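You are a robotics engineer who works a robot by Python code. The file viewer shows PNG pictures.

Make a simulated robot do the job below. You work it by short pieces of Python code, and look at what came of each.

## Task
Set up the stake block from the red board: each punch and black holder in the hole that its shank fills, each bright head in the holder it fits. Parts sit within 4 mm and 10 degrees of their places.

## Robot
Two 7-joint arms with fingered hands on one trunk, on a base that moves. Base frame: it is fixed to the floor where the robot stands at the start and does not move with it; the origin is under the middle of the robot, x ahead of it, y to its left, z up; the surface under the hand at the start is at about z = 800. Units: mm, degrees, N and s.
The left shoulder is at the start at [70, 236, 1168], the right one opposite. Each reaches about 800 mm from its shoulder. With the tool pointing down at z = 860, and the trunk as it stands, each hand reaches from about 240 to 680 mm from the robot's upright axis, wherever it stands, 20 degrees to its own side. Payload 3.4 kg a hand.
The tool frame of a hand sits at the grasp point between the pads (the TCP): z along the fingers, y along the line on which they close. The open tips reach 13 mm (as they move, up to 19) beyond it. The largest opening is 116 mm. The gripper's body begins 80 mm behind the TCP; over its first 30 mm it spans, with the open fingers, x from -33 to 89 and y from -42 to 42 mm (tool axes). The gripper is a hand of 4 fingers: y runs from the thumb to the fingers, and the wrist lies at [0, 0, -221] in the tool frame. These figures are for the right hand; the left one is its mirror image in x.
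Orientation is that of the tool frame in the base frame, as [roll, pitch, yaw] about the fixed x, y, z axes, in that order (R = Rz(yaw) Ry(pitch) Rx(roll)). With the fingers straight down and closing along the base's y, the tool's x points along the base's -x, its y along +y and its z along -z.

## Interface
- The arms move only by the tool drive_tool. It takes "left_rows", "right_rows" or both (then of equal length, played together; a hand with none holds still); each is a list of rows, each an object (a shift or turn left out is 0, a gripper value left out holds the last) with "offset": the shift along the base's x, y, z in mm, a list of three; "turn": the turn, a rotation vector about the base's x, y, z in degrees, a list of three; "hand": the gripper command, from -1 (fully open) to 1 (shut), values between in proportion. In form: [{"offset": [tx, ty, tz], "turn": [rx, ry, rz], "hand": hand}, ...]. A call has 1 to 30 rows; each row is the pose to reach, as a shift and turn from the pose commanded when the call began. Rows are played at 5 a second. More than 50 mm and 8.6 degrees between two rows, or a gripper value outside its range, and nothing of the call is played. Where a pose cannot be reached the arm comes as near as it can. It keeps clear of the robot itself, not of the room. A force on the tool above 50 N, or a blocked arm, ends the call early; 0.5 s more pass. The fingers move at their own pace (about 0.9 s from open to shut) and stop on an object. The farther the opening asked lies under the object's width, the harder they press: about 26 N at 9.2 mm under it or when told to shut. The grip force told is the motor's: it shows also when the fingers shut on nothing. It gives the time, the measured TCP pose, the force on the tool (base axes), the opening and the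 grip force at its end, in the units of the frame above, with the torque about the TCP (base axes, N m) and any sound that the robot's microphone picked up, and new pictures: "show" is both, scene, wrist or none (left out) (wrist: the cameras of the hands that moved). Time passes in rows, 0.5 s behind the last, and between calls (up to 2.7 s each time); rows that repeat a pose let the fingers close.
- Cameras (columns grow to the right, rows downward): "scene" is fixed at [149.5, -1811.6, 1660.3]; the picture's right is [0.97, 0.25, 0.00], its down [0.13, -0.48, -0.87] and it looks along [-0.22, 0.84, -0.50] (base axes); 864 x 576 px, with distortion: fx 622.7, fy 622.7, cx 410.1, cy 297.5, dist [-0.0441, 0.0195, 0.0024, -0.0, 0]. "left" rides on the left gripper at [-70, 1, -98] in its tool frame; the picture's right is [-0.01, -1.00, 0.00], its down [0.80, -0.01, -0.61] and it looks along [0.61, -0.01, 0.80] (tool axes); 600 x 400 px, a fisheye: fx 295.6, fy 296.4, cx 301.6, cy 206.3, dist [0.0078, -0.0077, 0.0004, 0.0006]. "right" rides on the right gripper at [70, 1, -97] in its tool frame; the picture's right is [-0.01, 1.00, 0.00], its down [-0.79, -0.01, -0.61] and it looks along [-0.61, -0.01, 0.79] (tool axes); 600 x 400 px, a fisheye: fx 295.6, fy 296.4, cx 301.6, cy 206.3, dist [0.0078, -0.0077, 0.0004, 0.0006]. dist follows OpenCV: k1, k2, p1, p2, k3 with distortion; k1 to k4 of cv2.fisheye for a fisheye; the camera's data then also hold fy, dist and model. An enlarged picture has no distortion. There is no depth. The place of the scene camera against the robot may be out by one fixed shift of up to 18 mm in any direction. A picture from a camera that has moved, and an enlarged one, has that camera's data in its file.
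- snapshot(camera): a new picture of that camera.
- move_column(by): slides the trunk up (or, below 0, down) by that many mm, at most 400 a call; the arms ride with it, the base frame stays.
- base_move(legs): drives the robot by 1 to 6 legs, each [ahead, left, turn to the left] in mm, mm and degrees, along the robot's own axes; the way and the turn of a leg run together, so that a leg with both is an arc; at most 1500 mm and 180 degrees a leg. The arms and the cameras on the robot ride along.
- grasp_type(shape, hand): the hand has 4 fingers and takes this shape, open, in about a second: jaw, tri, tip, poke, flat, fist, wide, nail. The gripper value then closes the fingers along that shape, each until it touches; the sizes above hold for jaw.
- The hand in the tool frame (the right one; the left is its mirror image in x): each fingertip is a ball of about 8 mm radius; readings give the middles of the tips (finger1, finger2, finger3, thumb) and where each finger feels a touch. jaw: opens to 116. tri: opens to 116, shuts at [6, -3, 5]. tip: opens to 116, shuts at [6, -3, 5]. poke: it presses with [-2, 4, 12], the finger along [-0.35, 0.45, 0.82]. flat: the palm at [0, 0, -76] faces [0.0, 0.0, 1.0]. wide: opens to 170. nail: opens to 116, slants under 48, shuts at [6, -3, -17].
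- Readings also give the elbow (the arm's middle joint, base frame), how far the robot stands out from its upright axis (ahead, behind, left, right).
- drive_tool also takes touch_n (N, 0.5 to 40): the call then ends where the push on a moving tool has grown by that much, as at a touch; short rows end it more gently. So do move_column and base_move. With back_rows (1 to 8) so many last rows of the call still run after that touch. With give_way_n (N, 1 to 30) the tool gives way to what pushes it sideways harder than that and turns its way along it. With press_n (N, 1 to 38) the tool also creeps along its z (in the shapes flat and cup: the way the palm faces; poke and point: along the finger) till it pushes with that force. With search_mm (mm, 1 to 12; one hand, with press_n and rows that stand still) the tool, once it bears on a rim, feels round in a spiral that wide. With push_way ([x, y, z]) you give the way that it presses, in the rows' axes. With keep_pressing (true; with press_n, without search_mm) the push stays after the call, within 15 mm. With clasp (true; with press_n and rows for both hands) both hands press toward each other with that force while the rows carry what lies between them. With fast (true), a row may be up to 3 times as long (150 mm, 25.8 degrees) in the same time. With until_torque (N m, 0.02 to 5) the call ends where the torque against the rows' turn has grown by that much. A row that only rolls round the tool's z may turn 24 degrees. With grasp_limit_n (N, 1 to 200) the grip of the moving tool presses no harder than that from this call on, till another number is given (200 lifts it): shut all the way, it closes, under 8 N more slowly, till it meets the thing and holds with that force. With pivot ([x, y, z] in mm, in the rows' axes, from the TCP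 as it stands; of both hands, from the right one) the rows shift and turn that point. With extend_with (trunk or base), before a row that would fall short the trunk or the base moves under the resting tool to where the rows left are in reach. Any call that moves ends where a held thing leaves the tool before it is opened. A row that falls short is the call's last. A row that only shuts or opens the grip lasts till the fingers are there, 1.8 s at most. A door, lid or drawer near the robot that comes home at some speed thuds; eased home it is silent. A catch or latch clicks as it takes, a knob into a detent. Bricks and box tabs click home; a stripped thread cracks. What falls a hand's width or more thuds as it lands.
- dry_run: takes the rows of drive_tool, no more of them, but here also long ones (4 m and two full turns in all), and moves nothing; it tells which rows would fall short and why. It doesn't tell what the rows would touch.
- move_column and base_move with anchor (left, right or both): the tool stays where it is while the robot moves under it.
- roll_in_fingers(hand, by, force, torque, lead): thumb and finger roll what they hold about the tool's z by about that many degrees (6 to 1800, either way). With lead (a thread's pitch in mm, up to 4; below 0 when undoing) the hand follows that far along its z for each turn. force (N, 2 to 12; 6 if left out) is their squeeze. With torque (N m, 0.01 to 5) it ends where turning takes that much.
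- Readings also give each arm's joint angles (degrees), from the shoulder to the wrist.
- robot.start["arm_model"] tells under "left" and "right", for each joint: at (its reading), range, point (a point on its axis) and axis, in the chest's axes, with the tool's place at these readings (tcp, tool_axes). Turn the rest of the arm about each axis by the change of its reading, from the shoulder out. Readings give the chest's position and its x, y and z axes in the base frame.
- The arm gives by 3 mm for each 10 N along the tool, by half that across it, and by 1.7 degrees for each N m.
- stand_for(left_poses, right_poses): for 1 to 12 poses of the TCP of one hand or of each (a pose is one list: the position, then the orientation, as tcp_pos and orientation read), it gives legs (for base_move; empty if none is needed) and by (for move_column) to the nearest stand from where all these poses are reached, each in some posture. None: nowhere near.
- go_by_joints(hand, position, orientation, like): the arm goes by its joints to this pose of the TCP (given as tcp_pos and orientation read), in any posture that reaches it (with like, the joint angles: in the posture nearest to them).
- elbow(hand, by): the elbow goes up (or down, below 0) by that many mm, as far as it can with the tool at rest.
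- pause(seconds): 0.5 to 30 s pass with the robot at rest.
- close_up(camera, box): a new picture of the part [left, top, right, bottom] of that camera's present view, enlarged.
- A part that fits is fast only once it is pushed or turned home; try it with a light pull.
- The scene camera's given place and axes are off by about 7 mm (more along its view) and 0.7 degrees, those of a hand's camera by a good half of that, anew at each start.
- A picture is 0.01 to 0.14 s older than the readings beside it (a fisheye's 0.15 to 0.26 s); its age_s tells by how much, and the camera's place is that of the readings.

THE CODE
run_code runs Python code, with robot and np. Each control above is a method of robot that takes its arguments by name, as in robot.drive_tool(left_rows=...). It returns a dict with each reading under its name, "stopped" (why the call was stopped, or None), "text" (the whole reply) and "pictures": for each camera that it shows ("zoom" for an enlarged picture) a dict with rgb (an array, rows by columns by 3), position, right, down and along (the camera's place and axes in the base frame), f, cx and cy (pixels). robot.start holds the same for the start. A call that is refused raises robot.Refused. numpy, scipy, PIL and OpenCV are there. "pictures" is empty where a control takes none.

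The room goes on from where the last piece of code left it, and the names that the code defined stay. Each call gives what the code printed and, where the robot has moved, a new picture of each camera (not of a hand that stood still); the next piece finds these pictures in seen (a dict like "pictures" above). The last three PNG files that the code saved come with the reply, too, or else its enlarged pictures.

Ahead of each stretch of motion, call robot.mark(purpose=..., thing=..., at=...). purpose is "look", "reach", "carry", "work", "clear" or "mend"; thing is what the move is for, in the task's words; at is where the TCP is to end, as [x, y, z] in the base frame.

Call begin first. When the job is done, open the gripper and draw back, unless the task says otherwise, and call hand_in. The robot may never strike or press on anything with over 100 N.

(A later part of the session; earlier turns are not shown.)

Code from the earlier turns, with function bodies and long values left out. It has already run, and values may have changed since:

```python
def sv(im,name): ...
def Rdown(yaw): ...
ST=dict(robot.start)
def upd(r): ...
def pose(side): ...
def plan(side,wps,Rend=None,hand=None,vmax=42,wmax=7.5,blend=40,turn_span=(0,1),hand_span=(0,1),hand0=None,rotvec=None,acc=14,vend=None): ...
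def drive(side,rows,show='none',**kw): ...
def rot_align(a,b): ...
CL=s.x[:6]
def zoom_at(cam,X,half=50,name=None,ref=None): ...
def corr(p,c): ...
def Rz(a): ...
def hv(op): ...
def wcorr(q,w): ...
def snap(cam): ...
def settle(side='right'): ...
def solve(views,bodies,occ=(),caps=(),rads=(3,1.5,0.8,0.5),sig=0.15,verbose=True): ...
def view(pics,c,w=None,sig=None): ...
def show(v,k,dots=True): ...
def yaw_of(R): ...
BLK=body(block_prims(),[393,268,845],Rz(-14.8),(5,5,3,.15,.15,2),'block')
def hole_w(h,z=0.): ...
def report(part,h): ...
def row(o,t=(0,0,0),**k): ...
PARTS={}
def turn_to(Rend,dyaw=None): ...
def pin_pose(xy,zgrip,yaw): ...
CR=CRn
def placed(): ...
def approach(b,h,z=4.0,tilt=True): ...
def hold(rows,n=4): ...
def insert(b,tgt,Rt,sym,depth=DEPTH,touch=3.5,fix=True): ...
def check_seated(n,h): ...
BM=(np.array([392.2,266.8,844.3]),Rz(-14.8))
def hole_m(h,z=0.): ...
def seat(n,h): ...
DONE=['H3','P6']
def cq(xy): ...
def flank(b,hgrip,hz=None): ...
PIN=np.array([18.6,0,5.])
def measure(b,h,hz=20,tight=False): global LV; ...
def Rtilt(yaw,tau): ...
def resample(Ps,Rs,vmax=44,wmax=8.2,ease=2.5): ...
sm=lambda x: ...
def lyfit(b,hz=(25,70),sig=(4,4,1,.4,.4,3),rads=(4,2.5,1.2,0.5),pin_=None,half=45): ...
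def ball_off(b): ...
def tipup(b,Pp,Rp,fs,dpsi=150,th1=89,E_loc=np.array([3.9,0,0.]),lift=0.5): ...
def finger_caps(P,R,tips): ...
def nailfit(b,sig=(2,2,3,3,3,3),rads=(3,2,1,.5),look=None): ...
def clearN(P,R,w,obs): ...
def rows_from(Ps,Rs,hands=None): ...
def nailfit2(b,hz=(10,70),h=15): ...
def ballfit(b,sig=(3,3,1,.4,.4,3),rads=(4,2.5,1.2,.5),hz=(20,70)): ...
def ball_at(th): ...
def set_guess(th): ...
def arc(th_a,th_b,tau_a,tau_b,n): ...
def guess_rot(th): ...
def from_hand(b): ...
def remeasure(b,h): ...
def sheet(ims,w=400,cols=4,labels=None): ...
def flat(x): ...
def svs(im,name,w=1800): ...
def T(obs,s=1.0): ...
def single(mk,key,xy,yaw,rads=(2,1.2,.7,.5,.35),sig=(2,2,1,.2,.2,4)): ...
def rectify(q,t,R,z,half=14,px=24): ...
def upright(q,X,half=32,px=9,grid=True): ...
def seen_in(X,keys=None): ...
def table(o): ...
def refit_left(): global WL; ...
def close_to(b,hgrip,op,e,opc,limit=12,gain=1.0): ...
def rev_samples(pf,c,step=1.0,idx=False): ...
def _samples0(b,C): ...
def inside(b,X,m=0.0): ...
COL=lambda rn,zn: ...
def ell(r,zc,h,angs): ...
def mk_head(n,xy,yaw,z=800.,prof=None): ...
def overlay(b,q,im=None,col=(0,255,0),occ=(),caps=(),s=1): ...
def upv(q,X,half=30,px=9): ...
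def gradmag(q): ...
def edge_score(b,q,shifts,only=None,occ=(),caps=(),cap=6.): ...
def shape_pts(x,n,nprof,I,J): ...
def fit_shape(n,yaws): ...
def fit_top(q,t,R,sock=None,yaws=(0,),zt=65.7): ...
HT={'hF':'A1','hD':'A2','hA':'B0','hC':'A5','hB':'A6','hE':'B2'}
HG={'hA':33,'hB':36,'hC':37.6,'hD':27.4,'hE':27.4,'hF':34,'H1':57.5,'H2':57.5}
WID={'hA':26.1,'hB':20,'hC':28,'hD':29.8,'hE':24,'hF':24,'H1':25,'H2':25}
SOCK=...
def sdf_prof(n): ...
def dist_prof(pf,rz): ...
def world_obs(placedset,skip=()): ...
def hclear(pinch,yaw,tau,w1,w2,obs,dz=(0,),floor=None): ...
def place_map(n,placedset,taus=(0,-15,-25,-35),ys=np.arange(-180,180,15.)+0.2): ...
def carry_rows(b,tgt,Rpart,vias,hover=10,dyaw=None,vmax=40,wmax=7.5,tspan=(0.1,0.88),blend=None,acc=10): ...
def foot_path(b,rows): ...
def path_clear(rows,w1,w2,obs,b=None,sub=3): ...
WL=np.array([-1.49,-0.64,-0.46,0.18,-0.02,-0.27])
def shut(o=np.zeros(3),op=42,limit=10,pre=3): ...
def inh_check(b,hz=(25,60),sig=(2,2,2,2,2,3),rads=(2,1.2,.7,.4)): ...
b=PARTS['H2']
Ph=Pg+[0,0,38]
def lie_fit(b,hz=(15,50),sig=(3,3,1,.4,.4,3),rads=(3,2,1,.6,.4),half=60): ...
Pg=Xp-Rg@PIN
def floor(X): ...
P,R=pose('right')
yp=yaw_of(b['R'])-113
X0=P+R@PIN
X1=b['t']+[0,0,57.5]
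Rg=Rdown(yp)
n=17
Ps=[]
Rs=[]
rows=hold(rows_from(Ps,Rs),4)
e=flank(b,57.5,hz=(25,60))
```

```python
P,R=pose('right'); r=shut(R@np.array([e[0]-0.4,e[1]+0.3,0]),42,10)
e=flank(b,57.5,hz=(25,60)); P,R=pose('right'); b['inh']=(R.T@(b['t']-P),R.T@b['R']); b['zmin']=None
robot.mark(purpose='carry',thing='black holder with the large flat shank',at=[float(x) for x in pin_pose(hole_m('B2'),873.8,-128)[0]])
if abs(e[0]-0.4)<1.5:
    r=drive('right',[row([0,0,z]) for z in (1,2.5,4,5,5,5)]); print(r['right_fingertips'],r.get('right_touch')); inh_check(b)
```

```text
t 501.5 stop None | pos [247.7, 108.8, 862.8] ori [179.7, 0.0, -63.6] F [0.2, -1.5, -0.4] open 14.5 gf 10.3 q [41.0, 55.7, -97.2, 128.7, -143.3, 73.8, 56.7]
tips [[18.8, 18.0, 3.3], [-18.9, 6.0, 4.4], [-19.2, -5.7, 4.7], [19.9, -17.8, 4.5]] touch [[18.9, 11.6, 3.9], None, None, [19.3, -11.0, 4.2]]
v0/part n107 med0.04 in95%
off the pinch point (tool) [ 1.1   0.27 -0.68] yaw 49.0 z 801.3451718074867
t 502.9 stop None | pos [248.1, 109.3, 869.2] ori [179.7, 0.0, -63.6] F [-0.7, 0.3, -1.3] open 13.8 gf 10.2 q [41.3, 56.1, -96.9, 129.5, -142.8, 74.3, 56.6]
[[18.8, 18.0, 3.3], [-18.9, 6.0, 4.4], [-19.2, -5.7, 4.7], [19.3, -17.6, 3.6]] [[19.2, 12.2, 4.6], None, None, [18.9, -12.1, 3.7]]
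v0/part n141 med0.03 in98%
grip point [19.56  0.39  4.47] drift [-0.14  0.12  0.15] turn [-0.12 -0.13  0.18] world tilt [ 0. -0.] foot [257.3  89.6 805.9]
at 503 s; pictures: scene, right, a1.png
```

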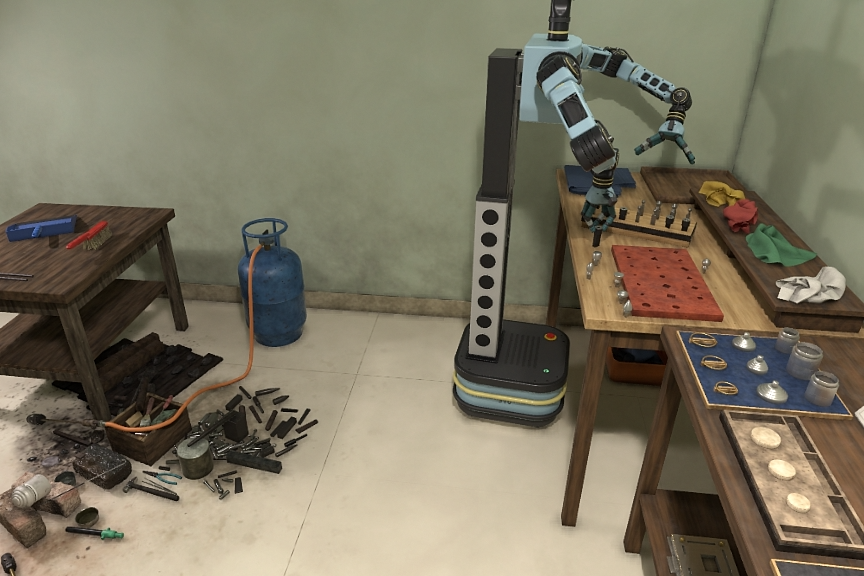

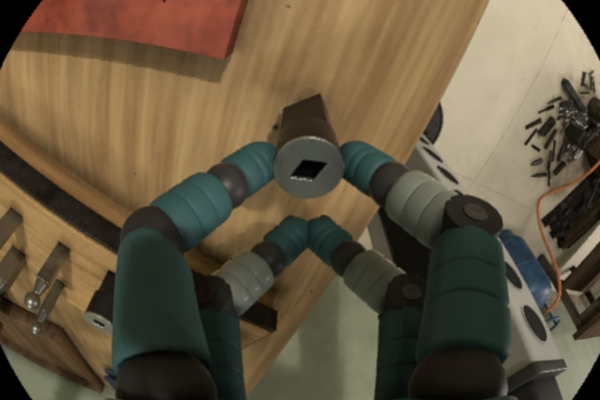

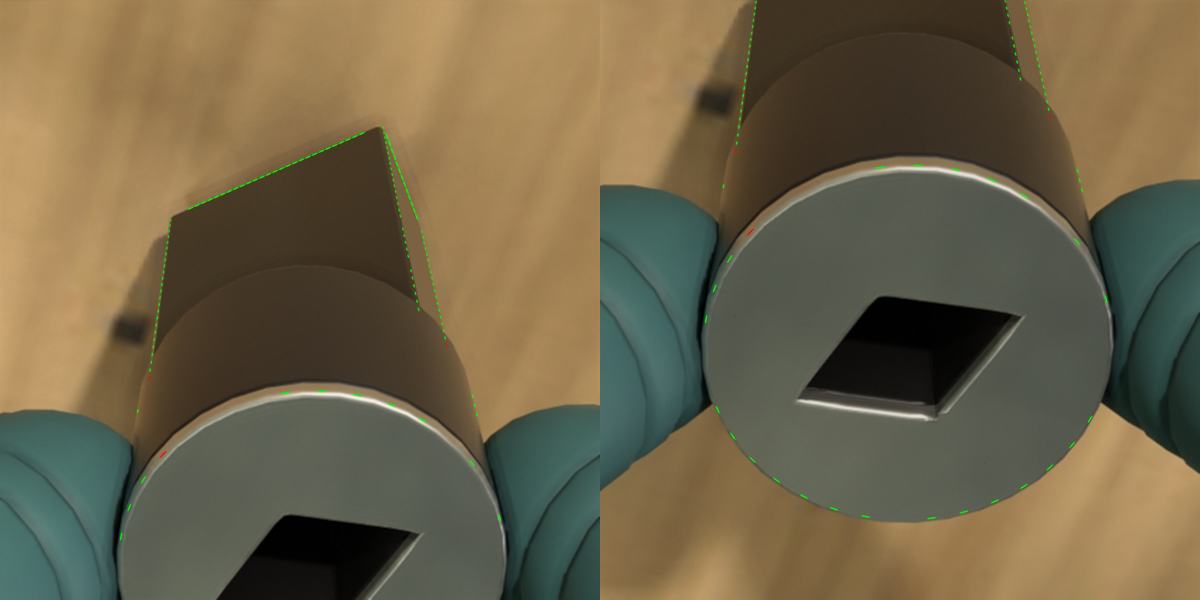

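```python
t_=hole_m('B2'); BLK['t'],BLK['R']=BM[0].copy(),BM[1].copy(); Rpart=BM[1]@Rz(0); print(yaw_of(Rpart@b['inh'][1].T))
rows=carry_rows(b,t_,Rpart,[b['t']+[3,3,30],[310,165,895],[333,235,903],np.r_[t_[:2],900]],vmax=20,wmax=6,acc=6,tspan=(0.08,0.75),blend=[20,45,40,20])
pc=path_clear(rows,19,6.5,world_obs([],skip=['H2']),b); print(len(rows),pc)
d_=robot.dry_run(right_rows=rows[:30])['text']; print(d_[:100])
assert 'every row is in reach' in d_ and len(rows)<=30 and pc.min()>10
r=drive('right',hold(rows)); print(r['right_fingertips'],r.get('right_touch'),r['right_elbow'])
if not r['stopped']:
    b['zc']=65; e=measure(b,'B2')
```

```text
-126.96216025115238
19 [[97 97 98 93 87 79 71 66 65 63 61 58 57 57 54 42 30 24 21]
 [99 99 99 99 99 98 81 64 47 31 19 18 19 19 21 30 30 30 29]]
every row is in reach
right fingertips at the last pose, as now bent (base frame): [[337.0, 323.0, 9
t 508.0 stop None | pos [362.9, 326.5, 915.4] ori [179.9, 0.0, -127.2] F [0.2, 0.8, -2.1] open 13.7 gf 9.7 q [46.5, 7.7, -80.7, 91.9, -133.1, 92.7, 116.6]
[[18.8, 18.0, 3.3], [-18.9, 6.0, 4.4], [-19.2, -5.7, 4.7], [19.3, -17.6, 3.6]] [[19.0, 13.9, 3.9], None, None, [18.9, -12.0, 4.2]] [284.2, 28.5, 1142.6]
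scores [131, 129, 136, 115, 131, 130, 135, 121, 103, 127, 127, 93, 121, 121, 130, 125]
v0/block n97 med0.02 in100% | v0/part n73 med0.03 in100% | v1/block n107 med0.04 in100% | v1/part n88 med0.04 in100%
foot-hole (block axes) [-1.86 -0.58  9.15] tilt [-0.28  0.9 ] yaw 0.44 sd [0.03 0.03 0.06 0.05 0.05 0.24] | block [391.96 266.52 843.36] -14.89
in hand [20.39 -0.12 62.81] lean [-0.49  0.44]
at 508 s; pictures: scene, right, a1.png
```

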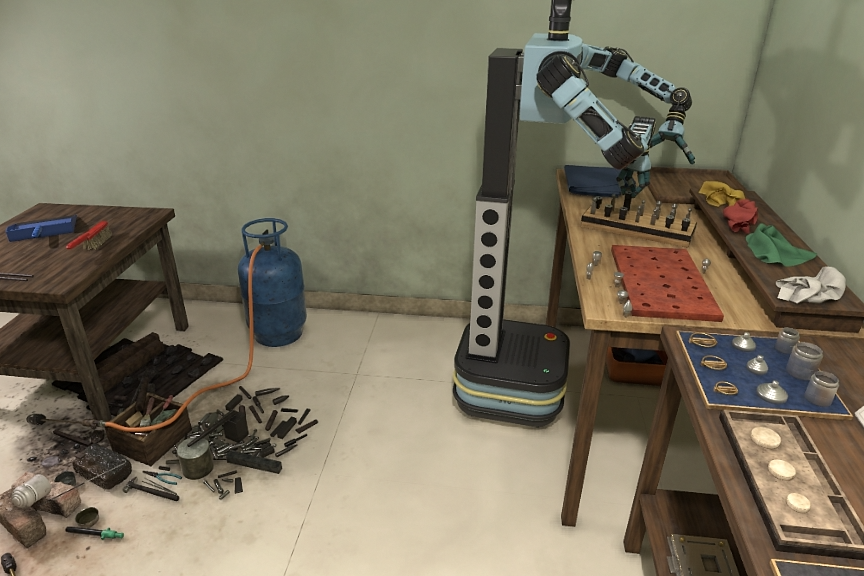

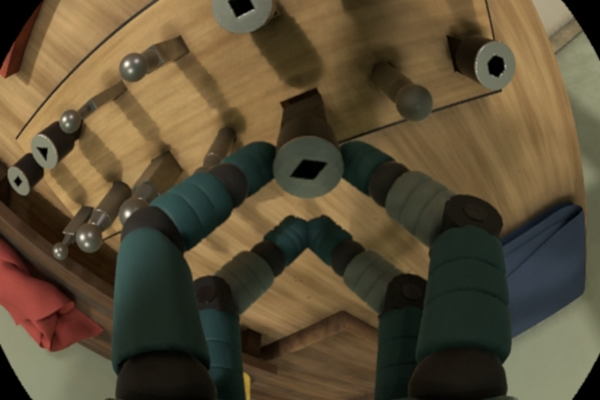

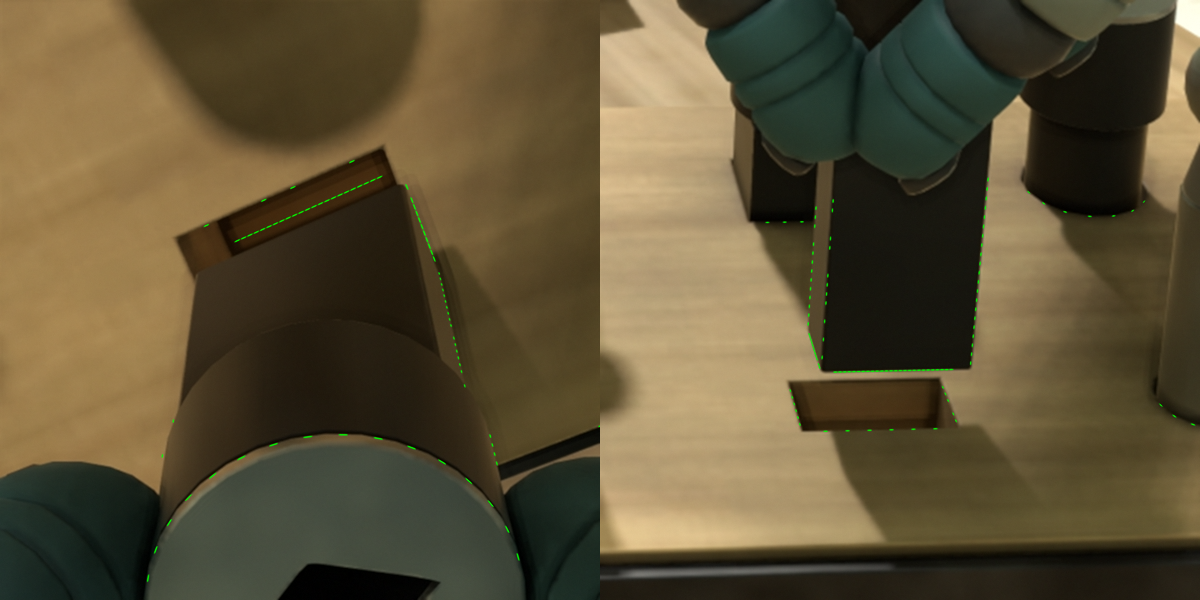

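```python
def nudge(b,h,s_left=0,s_right=0,piv=57):
    vR,vL=LV; P,R=pose('right'); caps=finger_caps(P,R,ST['right_fingertips']); d=np.zeros(3)
    for v,s in ((vL,s_left),(vR,s_right)):
        ray=v['q'][0]['position']-b['t']; d+=s*ray/np.linalg.norm(ray)
    b['t']=b['t']+d; b['R']=rot_align(b['R'][:,2],b['R'][:,2]*piv-d*[1,1,0])@b['R']; b['sig']=np.array([2,2,2,2,2,2.]); vL['sig']=None
    solve([vR,vL],[b],occ=placed(),caps=caps,rads=(0.5,0.4,0.3)); e,_=report(b,h); b['inh']=(R.T@(b['t']-P),R.T@b['R']); print('in hand',b['inh'][0],np.degrees(b['inh'][1][:2,2]))
    sv(np.hstack([show(vR,0),show(vL,0)[::-1,::-1]]),'a1.png'); return e
e=nudge(b,'B2',s_left=1.3)
```

```text
v0/part n92 med0.07 in99% | v1/part n76 med0.04 in100%
foot-hole (block axes) [-1.69  0.58  9.84] tilt [-0.48 -0.22] yaw 0.34 sd [0.03 0.03 0.03 0.05 0.05 0.25] | block [391.96 266.52 843.36] -14.89
in hand [19.25  0.15 62.11] [0.63 0.21]
at 508 s; pictures: a1.png
```

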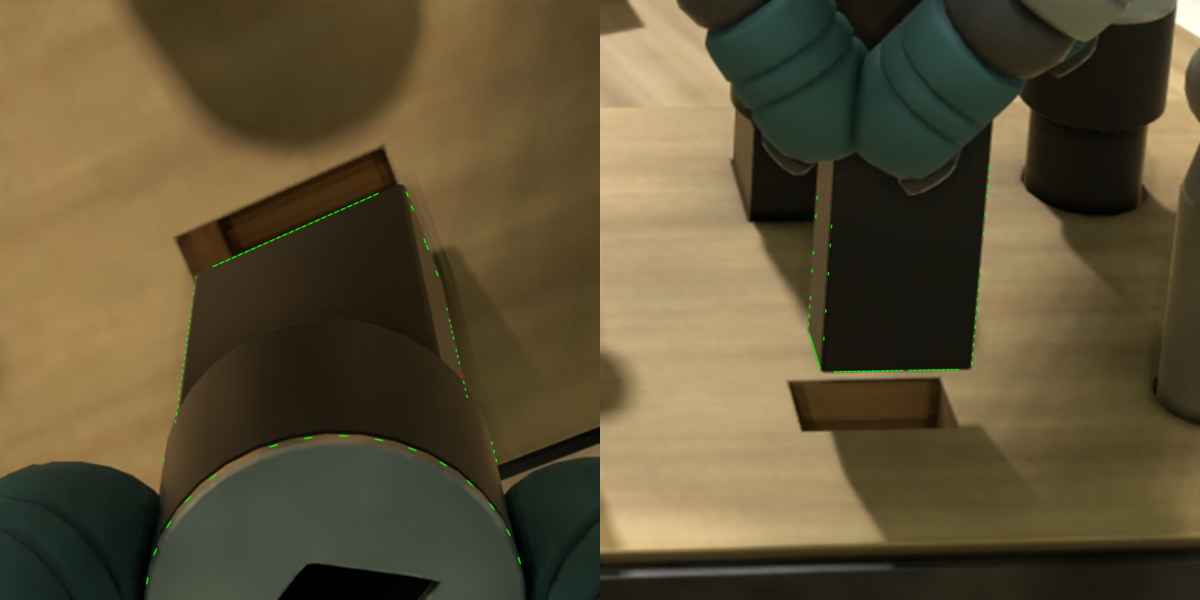

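```python
r=approach(b,'B2',4.0)
e=remeasure(b,'B2')
```

```text
move [ 1.49 -0.97 -5.84] [0. 0. 0.]
t 509.3 stop None | pos [364.5, 325.5, 909.6] ori [179.9, 0.0, -127.2] F [-0.1, -0.3, -1.6] open 13.7 gf 9.9 q [46.2, 7.8, -80.9, 91.1, -133.3, 91.8, 116.1]
v0/block n51 med0.03 in100% | v0/part n111 med0.03 in100% | v1/block n91 med0.03 in100% | v1/part n91 med0.04 in100%
foot-hole (block axes) [ 0.4  -0.07  4.37] tilt [-0.05 -0.11] yaw 0.29 sd [0.03 0.03 0.06 0.05 0.05 0.17] | block [390.98 267.03 842.78] -14.98
in hand [19.37  0.26 61.91] lean [0.57 0.11]
v0/part n114 med0.04 in100% | v1/part n95 med0.04 in100%
foot-hole (block axes) [ 0.4  -0.08  4.4 ] tilt [-0.07 -0.13] yaw 0.21 sd [0.03 0.03 0.03 0.05 0.05 0.19] | block [390.98 267.03 842.78] -14.98
at 509 s; pictures: scene, right, a1.png
```

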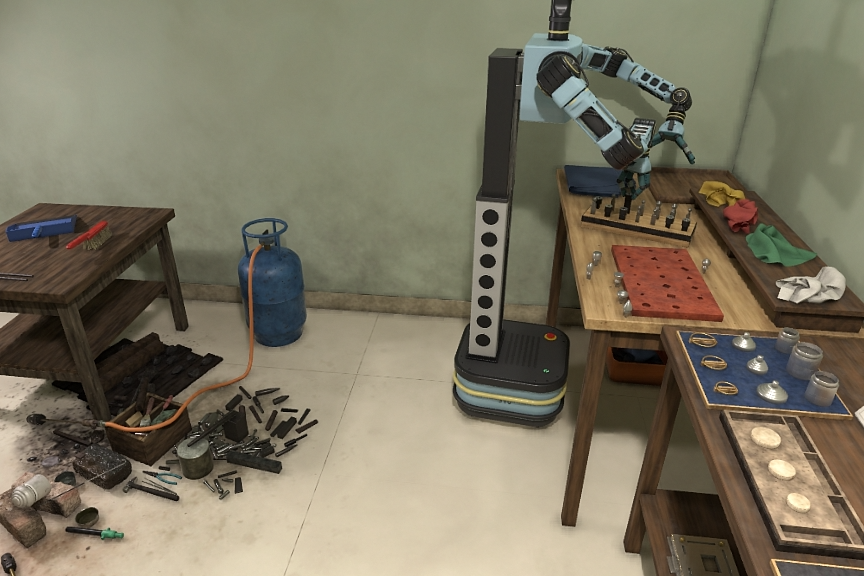

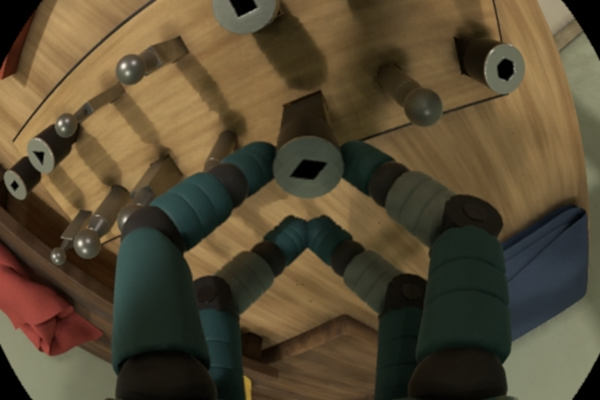

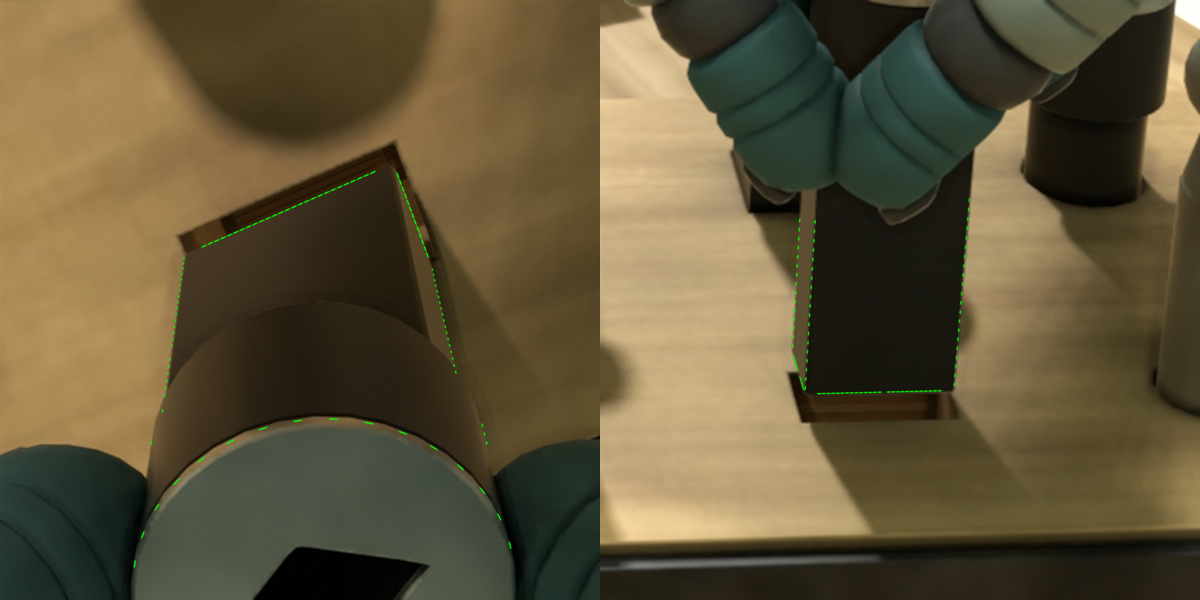

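```python
r=insert(b,hole_w('B2'),BLK['R'],180,touch=3.0)
z1=zoom_at('right',hole_w('B2',20),100,ref=corr(settle(),CR)); ql=wcorr(corr(snap('left'),CL),WL); z2=zoom_at('left',hole_w('B2',35),70,ref=ql)
sv(np.hstack([z1['rgb'],z2['rgb'][::-1,::-1]]),'a1.png')
```

```text
t 513.0 stop stopped in row 15 (right hand): the force on the tool changed by as much as was asked; the commanded pose now lies on the row's line, as far along as the tool got | pos [364.2, 325.4, 878.5] ori [179.9, -0.1, -127.2] F [-1.4, -0.2, -1.1] open 13.7 gf 10.0 q [44.4, 7.0, -82.8, 86.3, -135.1, 87.3, 114.5]
rows 15 foot depth -26.4 touch [[18.6, 13.0, 3.9], None, None, [18.9, -11.9, 4.2]]
at 513 s; pictures: scene, right, a1.png
```

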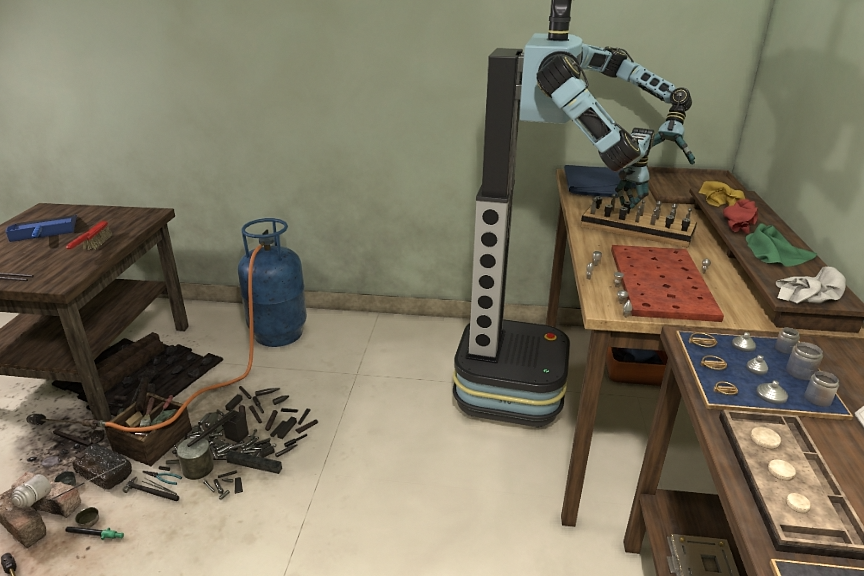

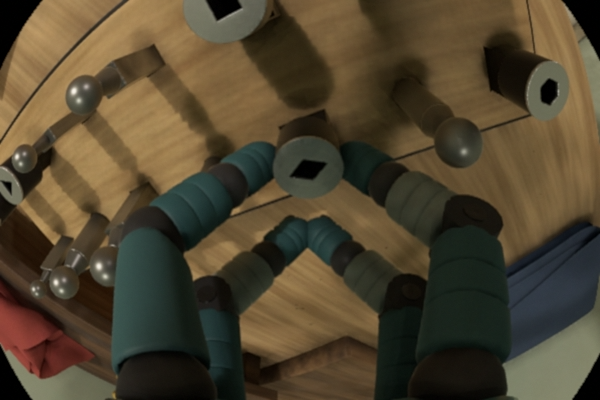

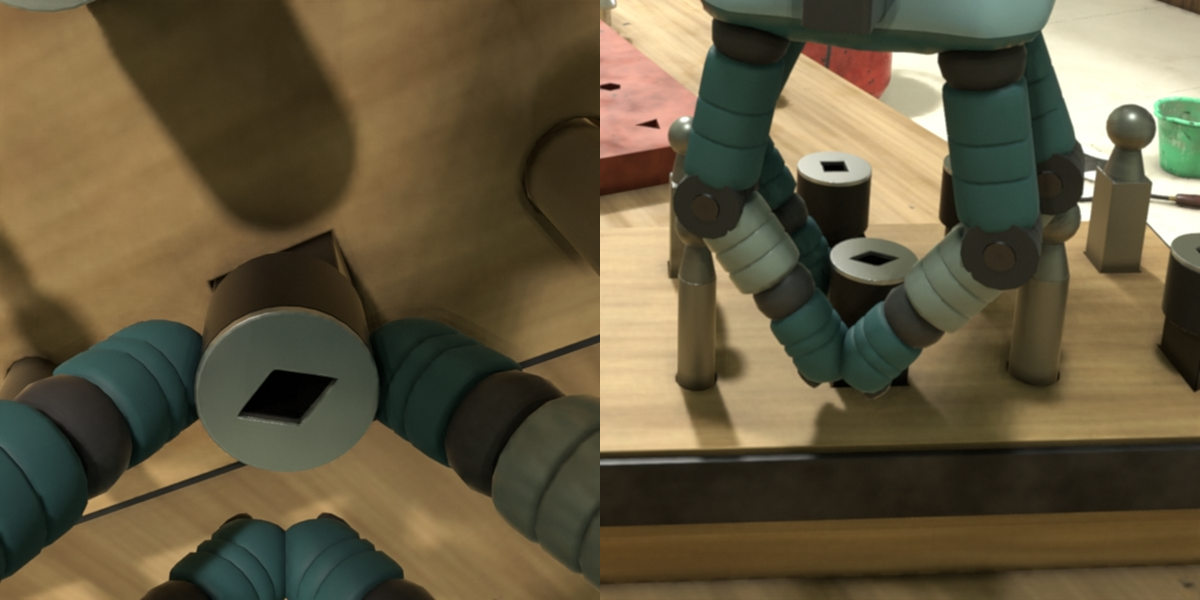

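```python
seat('H2','B2'); DONE.append('H2')
def wrap(a): return (a+180)%360-180
def head_opts(n,placedset,tau=0,step=5,cpick=4,cplace=2):
    h=HT[n]; obs=world_obs(placedset,skip=[n]); obsP=[o for o in obs if np.hypot(*(o[0][:2]-hole_m(h)[:2]))>5]; w=WID[n]/2
    X=hole_m(h,22.4+HG[n]); Xp=PARTS[n]['t']*[1,1,0]+[0,0,800.5+HG[n]]; ys=np.arange(-180,180,step)
    pl={y:min(hclear(X,y,tau,w+6.5,6.5,obsP,dz=(0,5,10,16,24)),hclear(X,y,tau,w+11,w+11,obsP,dz=(0,8,16,24))) for y in ys}
    fl=lambda X:floor(X)+1.2
    pk={y:min(hclear(Xp,y,tau,w+15,w+15,obs,dz=(0,12,24),floor=fl),hclear(Xp,y,tau,w+6.5,6.5,obs,dz=(0,12),floor=fl)) for y in ys}
    rg=lambda d,c:[(int(y),int(round(v))) for y,v in d.items() if v>=c]
    print(n,h,'sym',SOCK[h][2],'place-pick',round(wrap(-14.8+SOCK[h][1]-yaw_of(PARTS[n]['R']))),'cq pick',round(cq(Xp)),'cq place',round(cq(X)))
    print('  pick',rg(pk,cpick)); print('  place',rg(pl,cplace))
order=['hD','hE','hF','hA','hB','hC']
for i,n_ in enumerate(order): head_opts(n_,['H1','H2']+order[:i],step=10 if n_ in('hA','hB','hF','hC') else 5,cpick=1)
```

```text
hD A2 sym 90 place-pick -27 cq pick -91 cq place 8
  pick [(-10, 6), (-5, 18), (0, 17), (5, 16), (10, 16), (15, 17), (20, 18)]
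  place [(-135, 5), (-130, 5), (-125, 7), (-120, 9), (-115, 8), (-110, 7), (-105, 7), (-100, 7), (-95, 7), (-90, 9), (-85, 7), (-80, 6), (-75, 5), (-70, 5), (-65, 4), (-60, 4), (-55, 4), (-50, 4), (-45, 4), (-40, 4), (-35, 4), (-30, 4), (-25, 4), (-20, 4), (-15, 4), (-10, 4), (-5, 4), (0, 4), (5, 4), (10, 4), (15, 4), (20, 4), (25, 4), (30, 4), (35, 4), (40, 5), (45, 7), (50, 9), (55, 10), (60, 9), (65, 7), (70, 7), (75, 7), (80, 7), (85, 8), (90, 9), (95, 10), (100, 9), (105, 5)]
hE B2 sym 180 place-pick -113 cq pick -104 cq place 7
  pick [(-5, 18), (0, 18), (5, 18), (10, 18), (15, 18), (20, 18), (25, 18), (30, 18), (35, 18), (40, 18), (45, 18), (50, 18), (55, 18), (60, 18), (65, 18), (70, 18), (75, 18), (80, 18), (85, 18)]
  place [(-140, 3), (-135, 7), (-130, 11), (-125, 10), (-120, 8), (-115, 7), (-110, 7), (-105, 6), (-100, 7), (-95, 7), (-90, 9), (-85, 10), (-80, 9), (-75, 5), (75, 2)]
hF A1 sym 0 place-pick -10 cq pick -60 cq place 20
  pick [(-180, 25), (-170, 25), (-160, 25), (-150, 6), (-140, 6), (-130, 6), (-120, 6), (-110, 6), (-100, 6), (-90, 6), (-80, 6), (-70, 6), (-60, 6), (-50, 6), (-40, 6), (-30, 6), (-20, 6), (-10, 6), (0, 6), (10, 6), (20, 6), (30, 6), (40, 6), (50, 6), (60, 6), (70, 6), (80, 6), (90, 6), (100, 6), (110, 6), (120, 6), (130, 6), (140, 6), (150, 6), (160, 6), (170, 24)]
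  place [(-130, 4), (-120, 6), (-110, 5), (-100, 4), (-90, 6), (-80, 4), (-70, 3), (40, 4), (50, 8), (60, 6), (70, 4), (80, 5), (90, 6), (100, 6)]
hA B0 sym 60 place-pick -44 cq pick -37 cq place 27
  pick [(-180, 24), (-170, 24), (-160, 24), (-150, 24), (-140, 24), (-130, 24), (-120, 24), (-110, 24), (-100, 24), (-90, 24), (-80, 24), (-70, 24), (-60, 24), (-50, 24), (-40, 24), (-30, 24), (-20, 24), (-10, 24), (0, 24), (10, 24), (20, 24), (30, 24), (40, 24), (50, 24), (60, 24), (70, 24), (80, 24), (90, 24), (100, 24), (110, 24), (120, 24), (130, 24), (140, 24), (150, 24), (160, 24), (170, 24)]
  place [(-140, 3), (-130, 10), (-120, 10), (-110, 9), (-100, 9), (-90, 10), (-80, 13), (-70, 16), (-60, 21), (-50, 25), (-40, 23), (-30, 20), (-20, 19), (-10, 19), (0, 21), (10, 16), (20, 10), (30, 5), (40, 2), (50, 3), (60, 8), (70, 9), (80, 9), (90, 8), (100, 3), (110, 2)]
hB A6 sym 180 place-pick -163 cq pick -67 cq place -32
  pick [(-180, 19), (-170, 16), (-160, 15), (-150, 17), (-140, 22), (-130, 27), (-120, 27), (-110, 27), (-100, 27), (-90, 27), (-80, 27), (-70, 27), (-60, 27), (-50, 27), (-40, 27), (-30, 27), (-20, 27), (-10, 27), (0, 27), (10, 27), (20, 27), (30, 27), (40, 27), (50, 27), (60, 27), (70, 27), (80, 27), (90, 25), (100, 20), (110, 16), (120, 15), (130, 17), (140, 21), (150, 24), (160, 25), (170, 23)]
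  place [(-180, 26), (-170, 22), (-160, 16), (-150, 11), (-140, 7), (-130, 7), (-120, 10), (-110, 11), (-100, 11), (-90, 10), (-80, 7), (-70, 7), (-60, 11), (-50, 13), (-40, 13), (-30, 13), (-20, 13), (-10, 13), (0, 13), (10, 13), (20, 13), (30, 13), (40, 15), (50, 18), (60, 18), (70, 18), (80, 18), (90, 18), (100, 19), (110, 21), (120, 24), (130, 27), (140, 28), (150, 26), (160, 25), (170, 25)]
hC A5 sym 120 place-pick -37 cq pick -71 cq place -23
  pick [(-180, 10), (-170, 10), (-160, 10), (-150, 9), (-140, 9), (-130, 9), (-120, 9), (-110, 9), (-100, 9), (-90, 9), (-80, 9), (-70, 9), (-60, 9), (-50, 9), (-40, 9), (-30, 9), (-20, 9), (-10, 9), (0, 28), (10, 28), (20, 24), (30, 9), (40, 9), (50, 9), (60, 9), (70, 9), (80, 9), (90, 9), (100, 9), (110, 9), (120, 9), (130, 9), (140, 9), (150, 9), (160, 9), (170, 10)]
  place [(-130, 3), (-120, 5), (-110, 3), (-100, 3), (-90, 5), (-80, 3), (-30, 3), (-20, 3), (-10, 3), (0, 3), (40, 8), (50, 9), (60, 5), (70, 3), (80, 3), (90, 5), (100, 6)]
at 513 s; pictures: none, as the robot has not moved
```

```python
NAME={'hA':'bright head with the hexagonal shank','hB':'bright head with the flat shank','hC':'bright head with the triangular shank','hD':'bright head with the square shank','hE':'bright head with the diamond shank','hF':'bright head with the round shank'}
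HDONE=[]
def go_head(n,yaw,op_rel,was,vias,up=60,hover=38,dyaw=None,run=True,vmax=45):
    global Pg,Rg,Ph
    hb=PARTS[n]; Pg,Rg=pin_pose(hb['t'],800.5+HG[n],yaw); Ph=Pg+[0,0,hover]; settle(); P,R=pose('right'); op=WID[n]+16
    wps=[P+[0,0,up]]+[np.array(v,float) for v in vias]+[Ph+[0,0,25],Ph]; L=sum(np.linalg.norm(y-x) for x,y in zip([P]+wps[:-1],wps))
    rows=plan('right',wps,rotvec=turn_to(Rg,dyaw),hand=hv(op),hand0=hv(op_rel),hand_span=(100/L,min(.9,100/L+.3)),blend=[28]+[70]*len(vias)+[35],turn_span=(48/L,1-25/L),vmax=vmax,wmax=8.3,acc=12)
    pc=path_clear(rows,op_rel/2+8,op_rel/2+8,world_obs(['H1','H2']+HDONE))[0]; d_=robot.dry_run(right_rows=rows[:30])['text']; print(len(rows),pc,d_[:60])
    if not run or 'every row is in reach' not in d_ or pc.min()<0 or len(rows)>30: print(d_); return None
    robot.mark(purpose='clear',thing=was,at=[float(x) for x in P+[0,0,up]])
    upd(robot.drive_tool(right_rows=[row([0,0,0],hand=hv(op_rel))]))
    robot.mark(purpose='reach',thing=NAME[n],at=[float(x) for x in Pg])
    return drive('right',hold(rows))
r=go_head('hD',7,31,'black holder with the large flat shank',[[365,130,945]])
def head_look(hb,sig=(3,3,.7,.15,.15,1.5),rads=(4,2.5,1.5,.8,.5,.35),half=50,hz=20):
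    q=corr(settle(),CR); P,R=pose('right'); z=zoom_at('right',hb['t']+hb['R'][:,2]*hz,half,ref=q); t0=hb['t'].copy()
    hb['sig']=np.array(sig,float); hb['piv']=28
    if SOCK[HT[hb['id']]][2]==0: hb['sig'][5]=.01
    v=view([z],CR); solve([v],[hb],caps=finger_caps(P,R,ST['right_fingertips']),rads=rads)
    e=R.T@(hb['t']+hb['R'][:,2]*HG[hb['id']]-P)-PINH
    print(hb['id'],hb['t'].round(2),'shift',(hb['t']-t0).round(2),'yaw',round(yaw_of(hb['R']),1),'tilt',np.degrees(hb['R'][:2,2]).round(1),'off pinch (tool)',e.round(2),hb['sd'].round(2)); sv(np.hstack([show(v,0),overlay(hb,v['q'][0],s=2)]),'a1.png'); return e
PINH=np.array([19.0,0.3,4.4])
if r: hb=PARTS['hD']; hb['t'][2]=800.5; e=head_look(hb); sv(check_seated('H2','B2'),'a2.png')
```

```text
22 [ 2  2 16 23 27 30 32 50 75 99 99 99 84 80 73 60 57 52 49 42 32 25] every row is in reach
right fingertips at the last pose, as 
t 520.1 stop None | pos [304.9, -264.8, 869.7] ori [179.8, 0.4, 6.9] F [-1.0, 0.6, 0.2] open 46.4 gf 0.1 q [40.2, 91.6, -86.9, 92.1, -91.0, 43.5, -95.8]
v0/part n94 med0.03 in100%
hD [ 324.98 -259.34  801.47] shift [0.48 1.71 0.97] yaw 11.8 tilt [ 0. -0.] off pinch (tool) [ 2.44 -3.17 37.67] [0.06 0.02 0.15 0.15 0.15 1.5 ]
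v0/set n68 med0.06 in85%
H2 in B2 foot [  0.5   -0.11 -27.21] tilt [-1.17  0.31] block moved [-0.3  -0.34 -0.52]
at 520 s; pictures: scene, right, a1.png, a2.png
```

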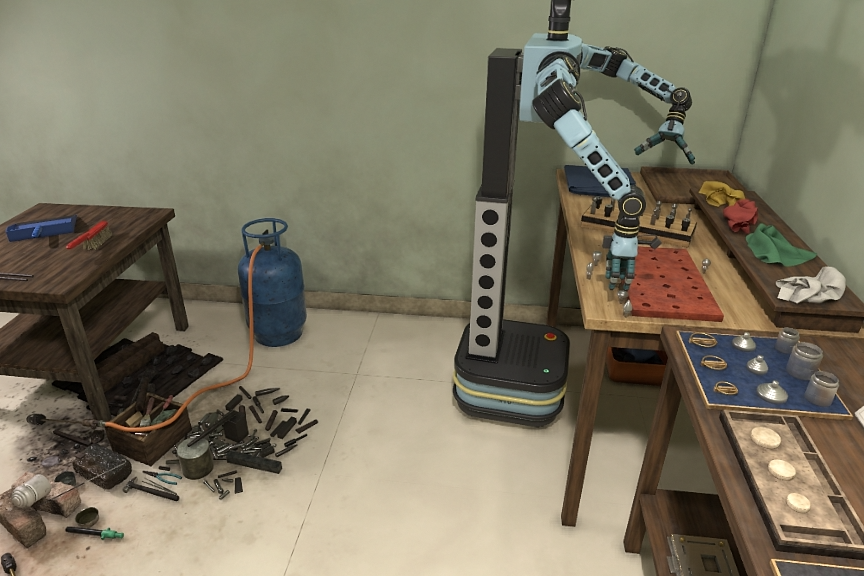

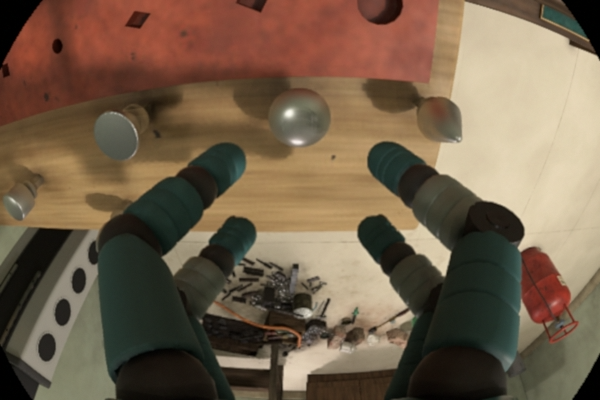

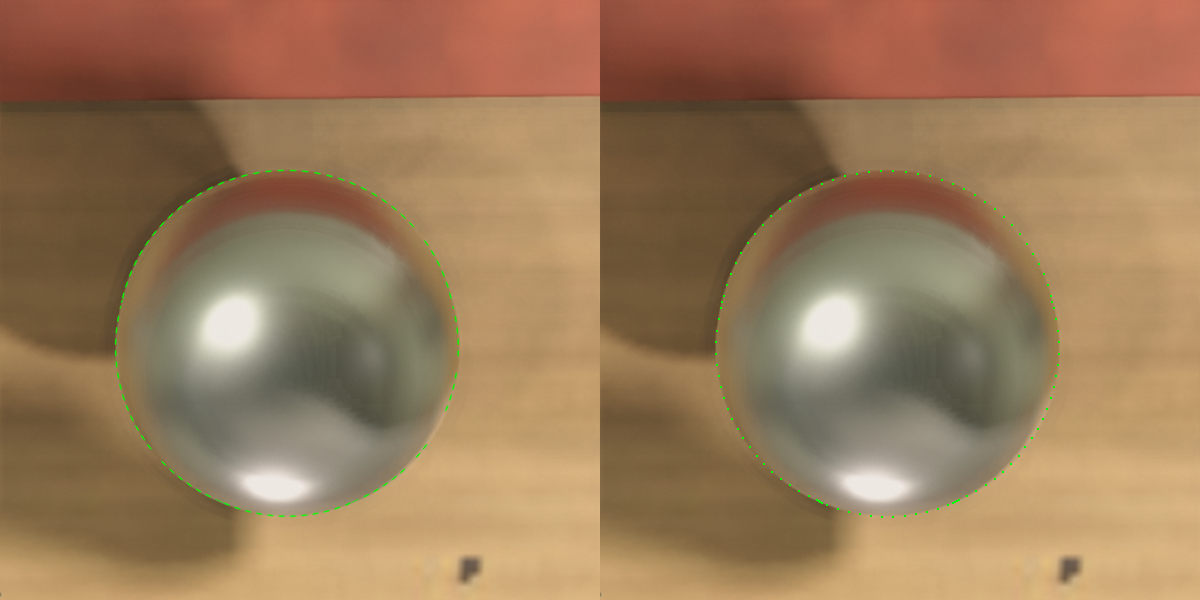

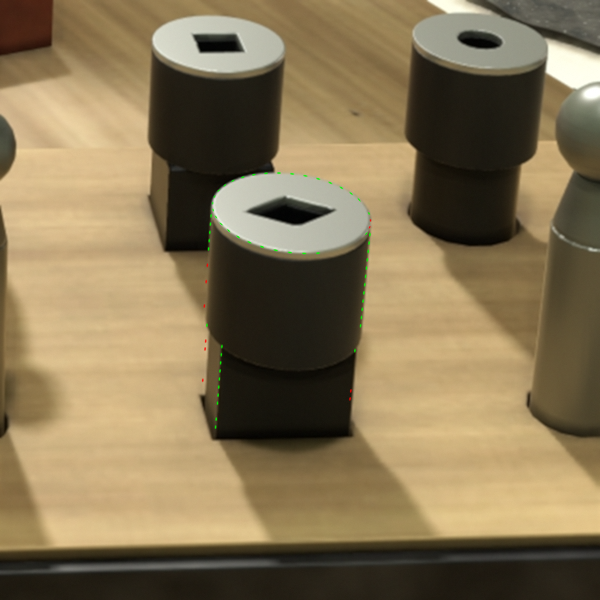

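```python
q=corr(snap('right'),CR); V18={k:zoom_at('right',PARTS[k]['t']+[0,0,22],45,ref=q) for k in ('hE','hC')}
def head_down(hb,yaw,dz=0):
    settle(); P,R=pose('right'); Rg=Rdown(yaw); Pg=hb['t']+hb['R'][:,2]*(HG[hb['id']]+dz)-Rg@PINH; lag=P-Ph; print('lag',lag.round(1))
    rows=plan('right',[Pg+[0,0,min(24,(P[2]-Pg[2])*0.62)],Pg],Rg,vmax=14,acc=6,blend=12,turn_span=(0,0.6))
    return drive('right',hold(rows,4))
r=head_down(hb,7); e=head_look(hb,rads=(3,2,1,.6,.35),half=60)
q=snap('scene'); zs3=zoom_at('scene',hb['t']+[0,0,30],20,ref=q); sv(zs3['rgb'],'a2.png')
```

```text
lag [-1.8 -1.3  0.2]
t 521.7 stop None | pos [307.1, -258.4, 832.8] ori [179.8, -0.1, 6.9] F [0.1, -0.5, -0.3] open 46.4 gf 0.0 q [37.6, 85.6, -88.3, 86.3, -91.3, 39.0, -95.6]
v0/part n98 med0.03 in100%
hD [ 324.14 -259.55  800.25] shift [-0.84 -0.22 -1.22] yaw 11.8 tilt [ 0.  -0.1] off pinch (tool) [-0.8   3.16  0.25] [0.06 0.03 0.11 0.15 0.15 1.5 ]
at 522 s; pictures: scene, right, a1.png, a2.png
```

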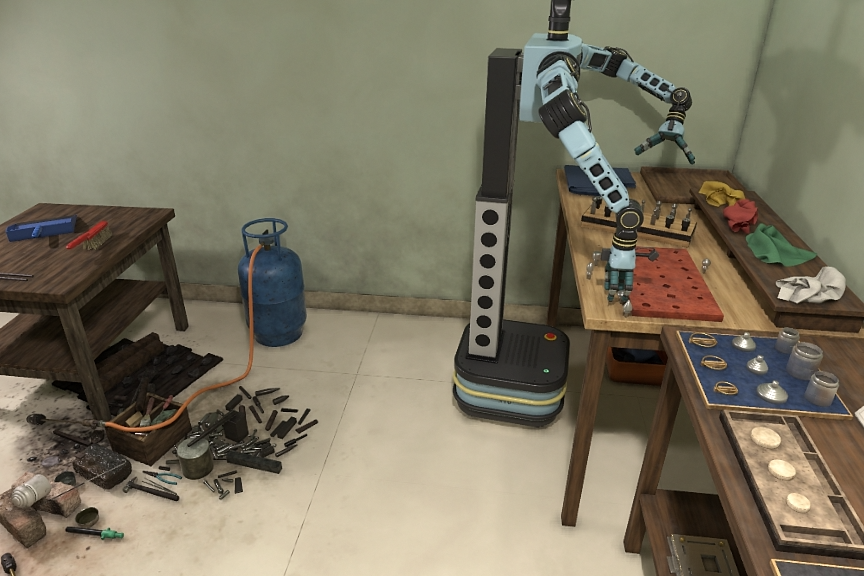

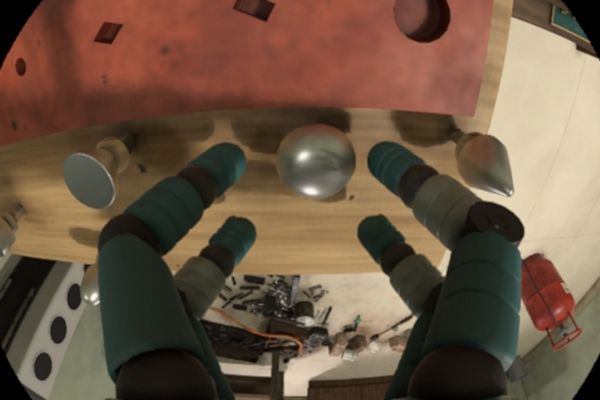

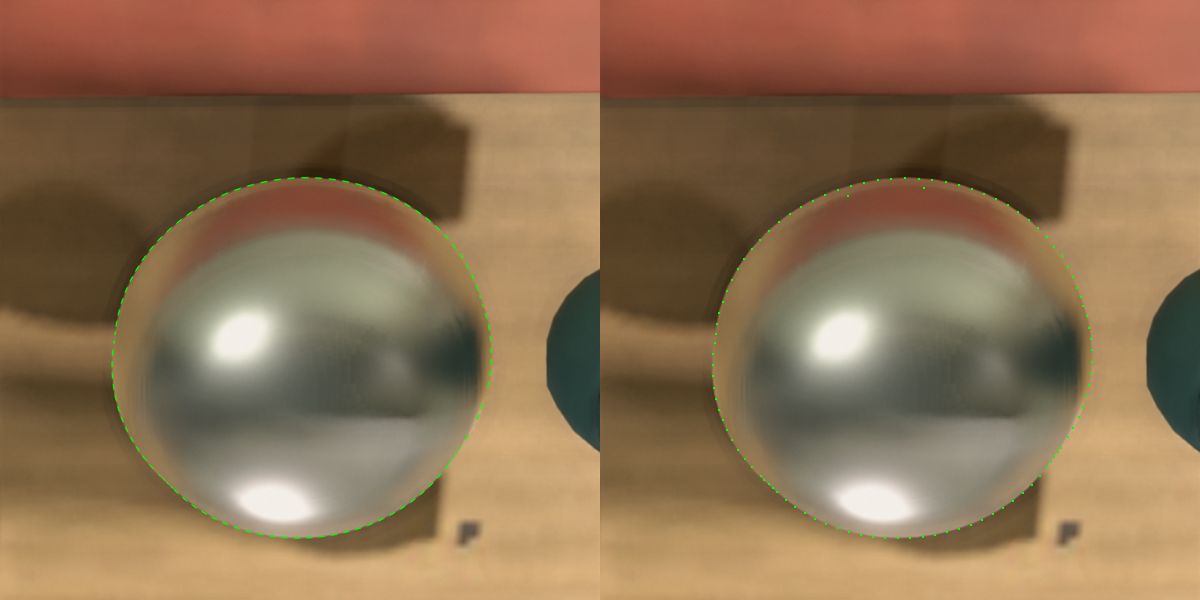

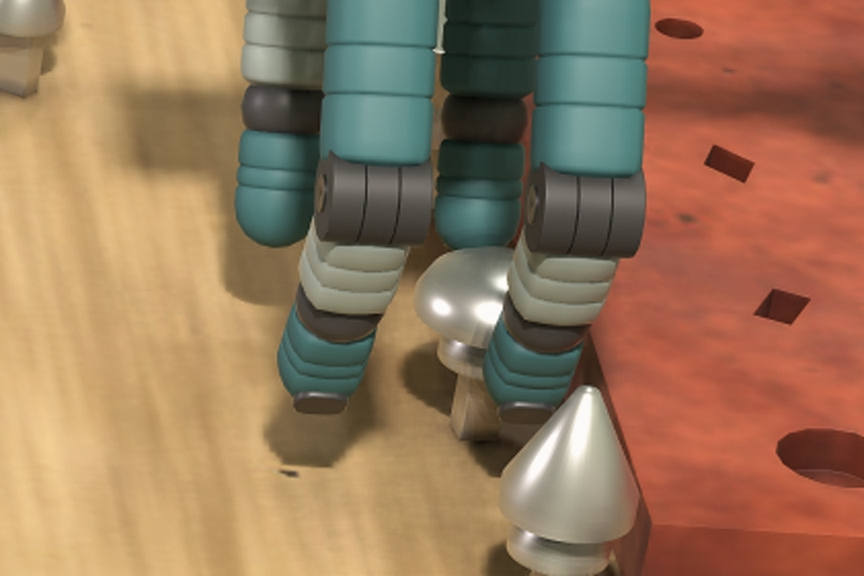

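```python
PINH=np.array([19.0,0.1,4.4]); P,R=pose('right'); o=R@(e+[0,0.2,0.3])
r=drive('right',[row(o*.6),row(o),row(o,hand=hv(38)),row(o,hand=hv(38)),row(o),row(o)])
e=head_look(hb,rads=(3,2,1,.6,.35),half=70); print(r['right_fingertips'])
```

```text
t 523.6 stop None | pos [305.6, -262.5, 833.7] ori [179.8, -0.1, 6.9] F [0.4, -0.3, 0.3] open 38.2 gf 0.2 q [37.6, 85.4, -88.2, 85.3, -90.3, 39.1, -96.8]
v0/part n96 med0.02 in100%
hD [ 324.86 -260.01  800.5 ] shift [ 0.72 -0.45  0.25] yaw 11.7 tilt [ 0.  -0.1] off pinch (tool) [-0.73 -0.9   0.22] [0.06 0.02 0.11 0.15 0.15 1.5 ]
[[19.5, 26.6, 4.6], [-18.9, 27.2, 3.9], [-19.0, -27.0, 4.7], [18.7, -27.3, 4.1]]
at 524 s; pictures: scene, right, a1.png
```

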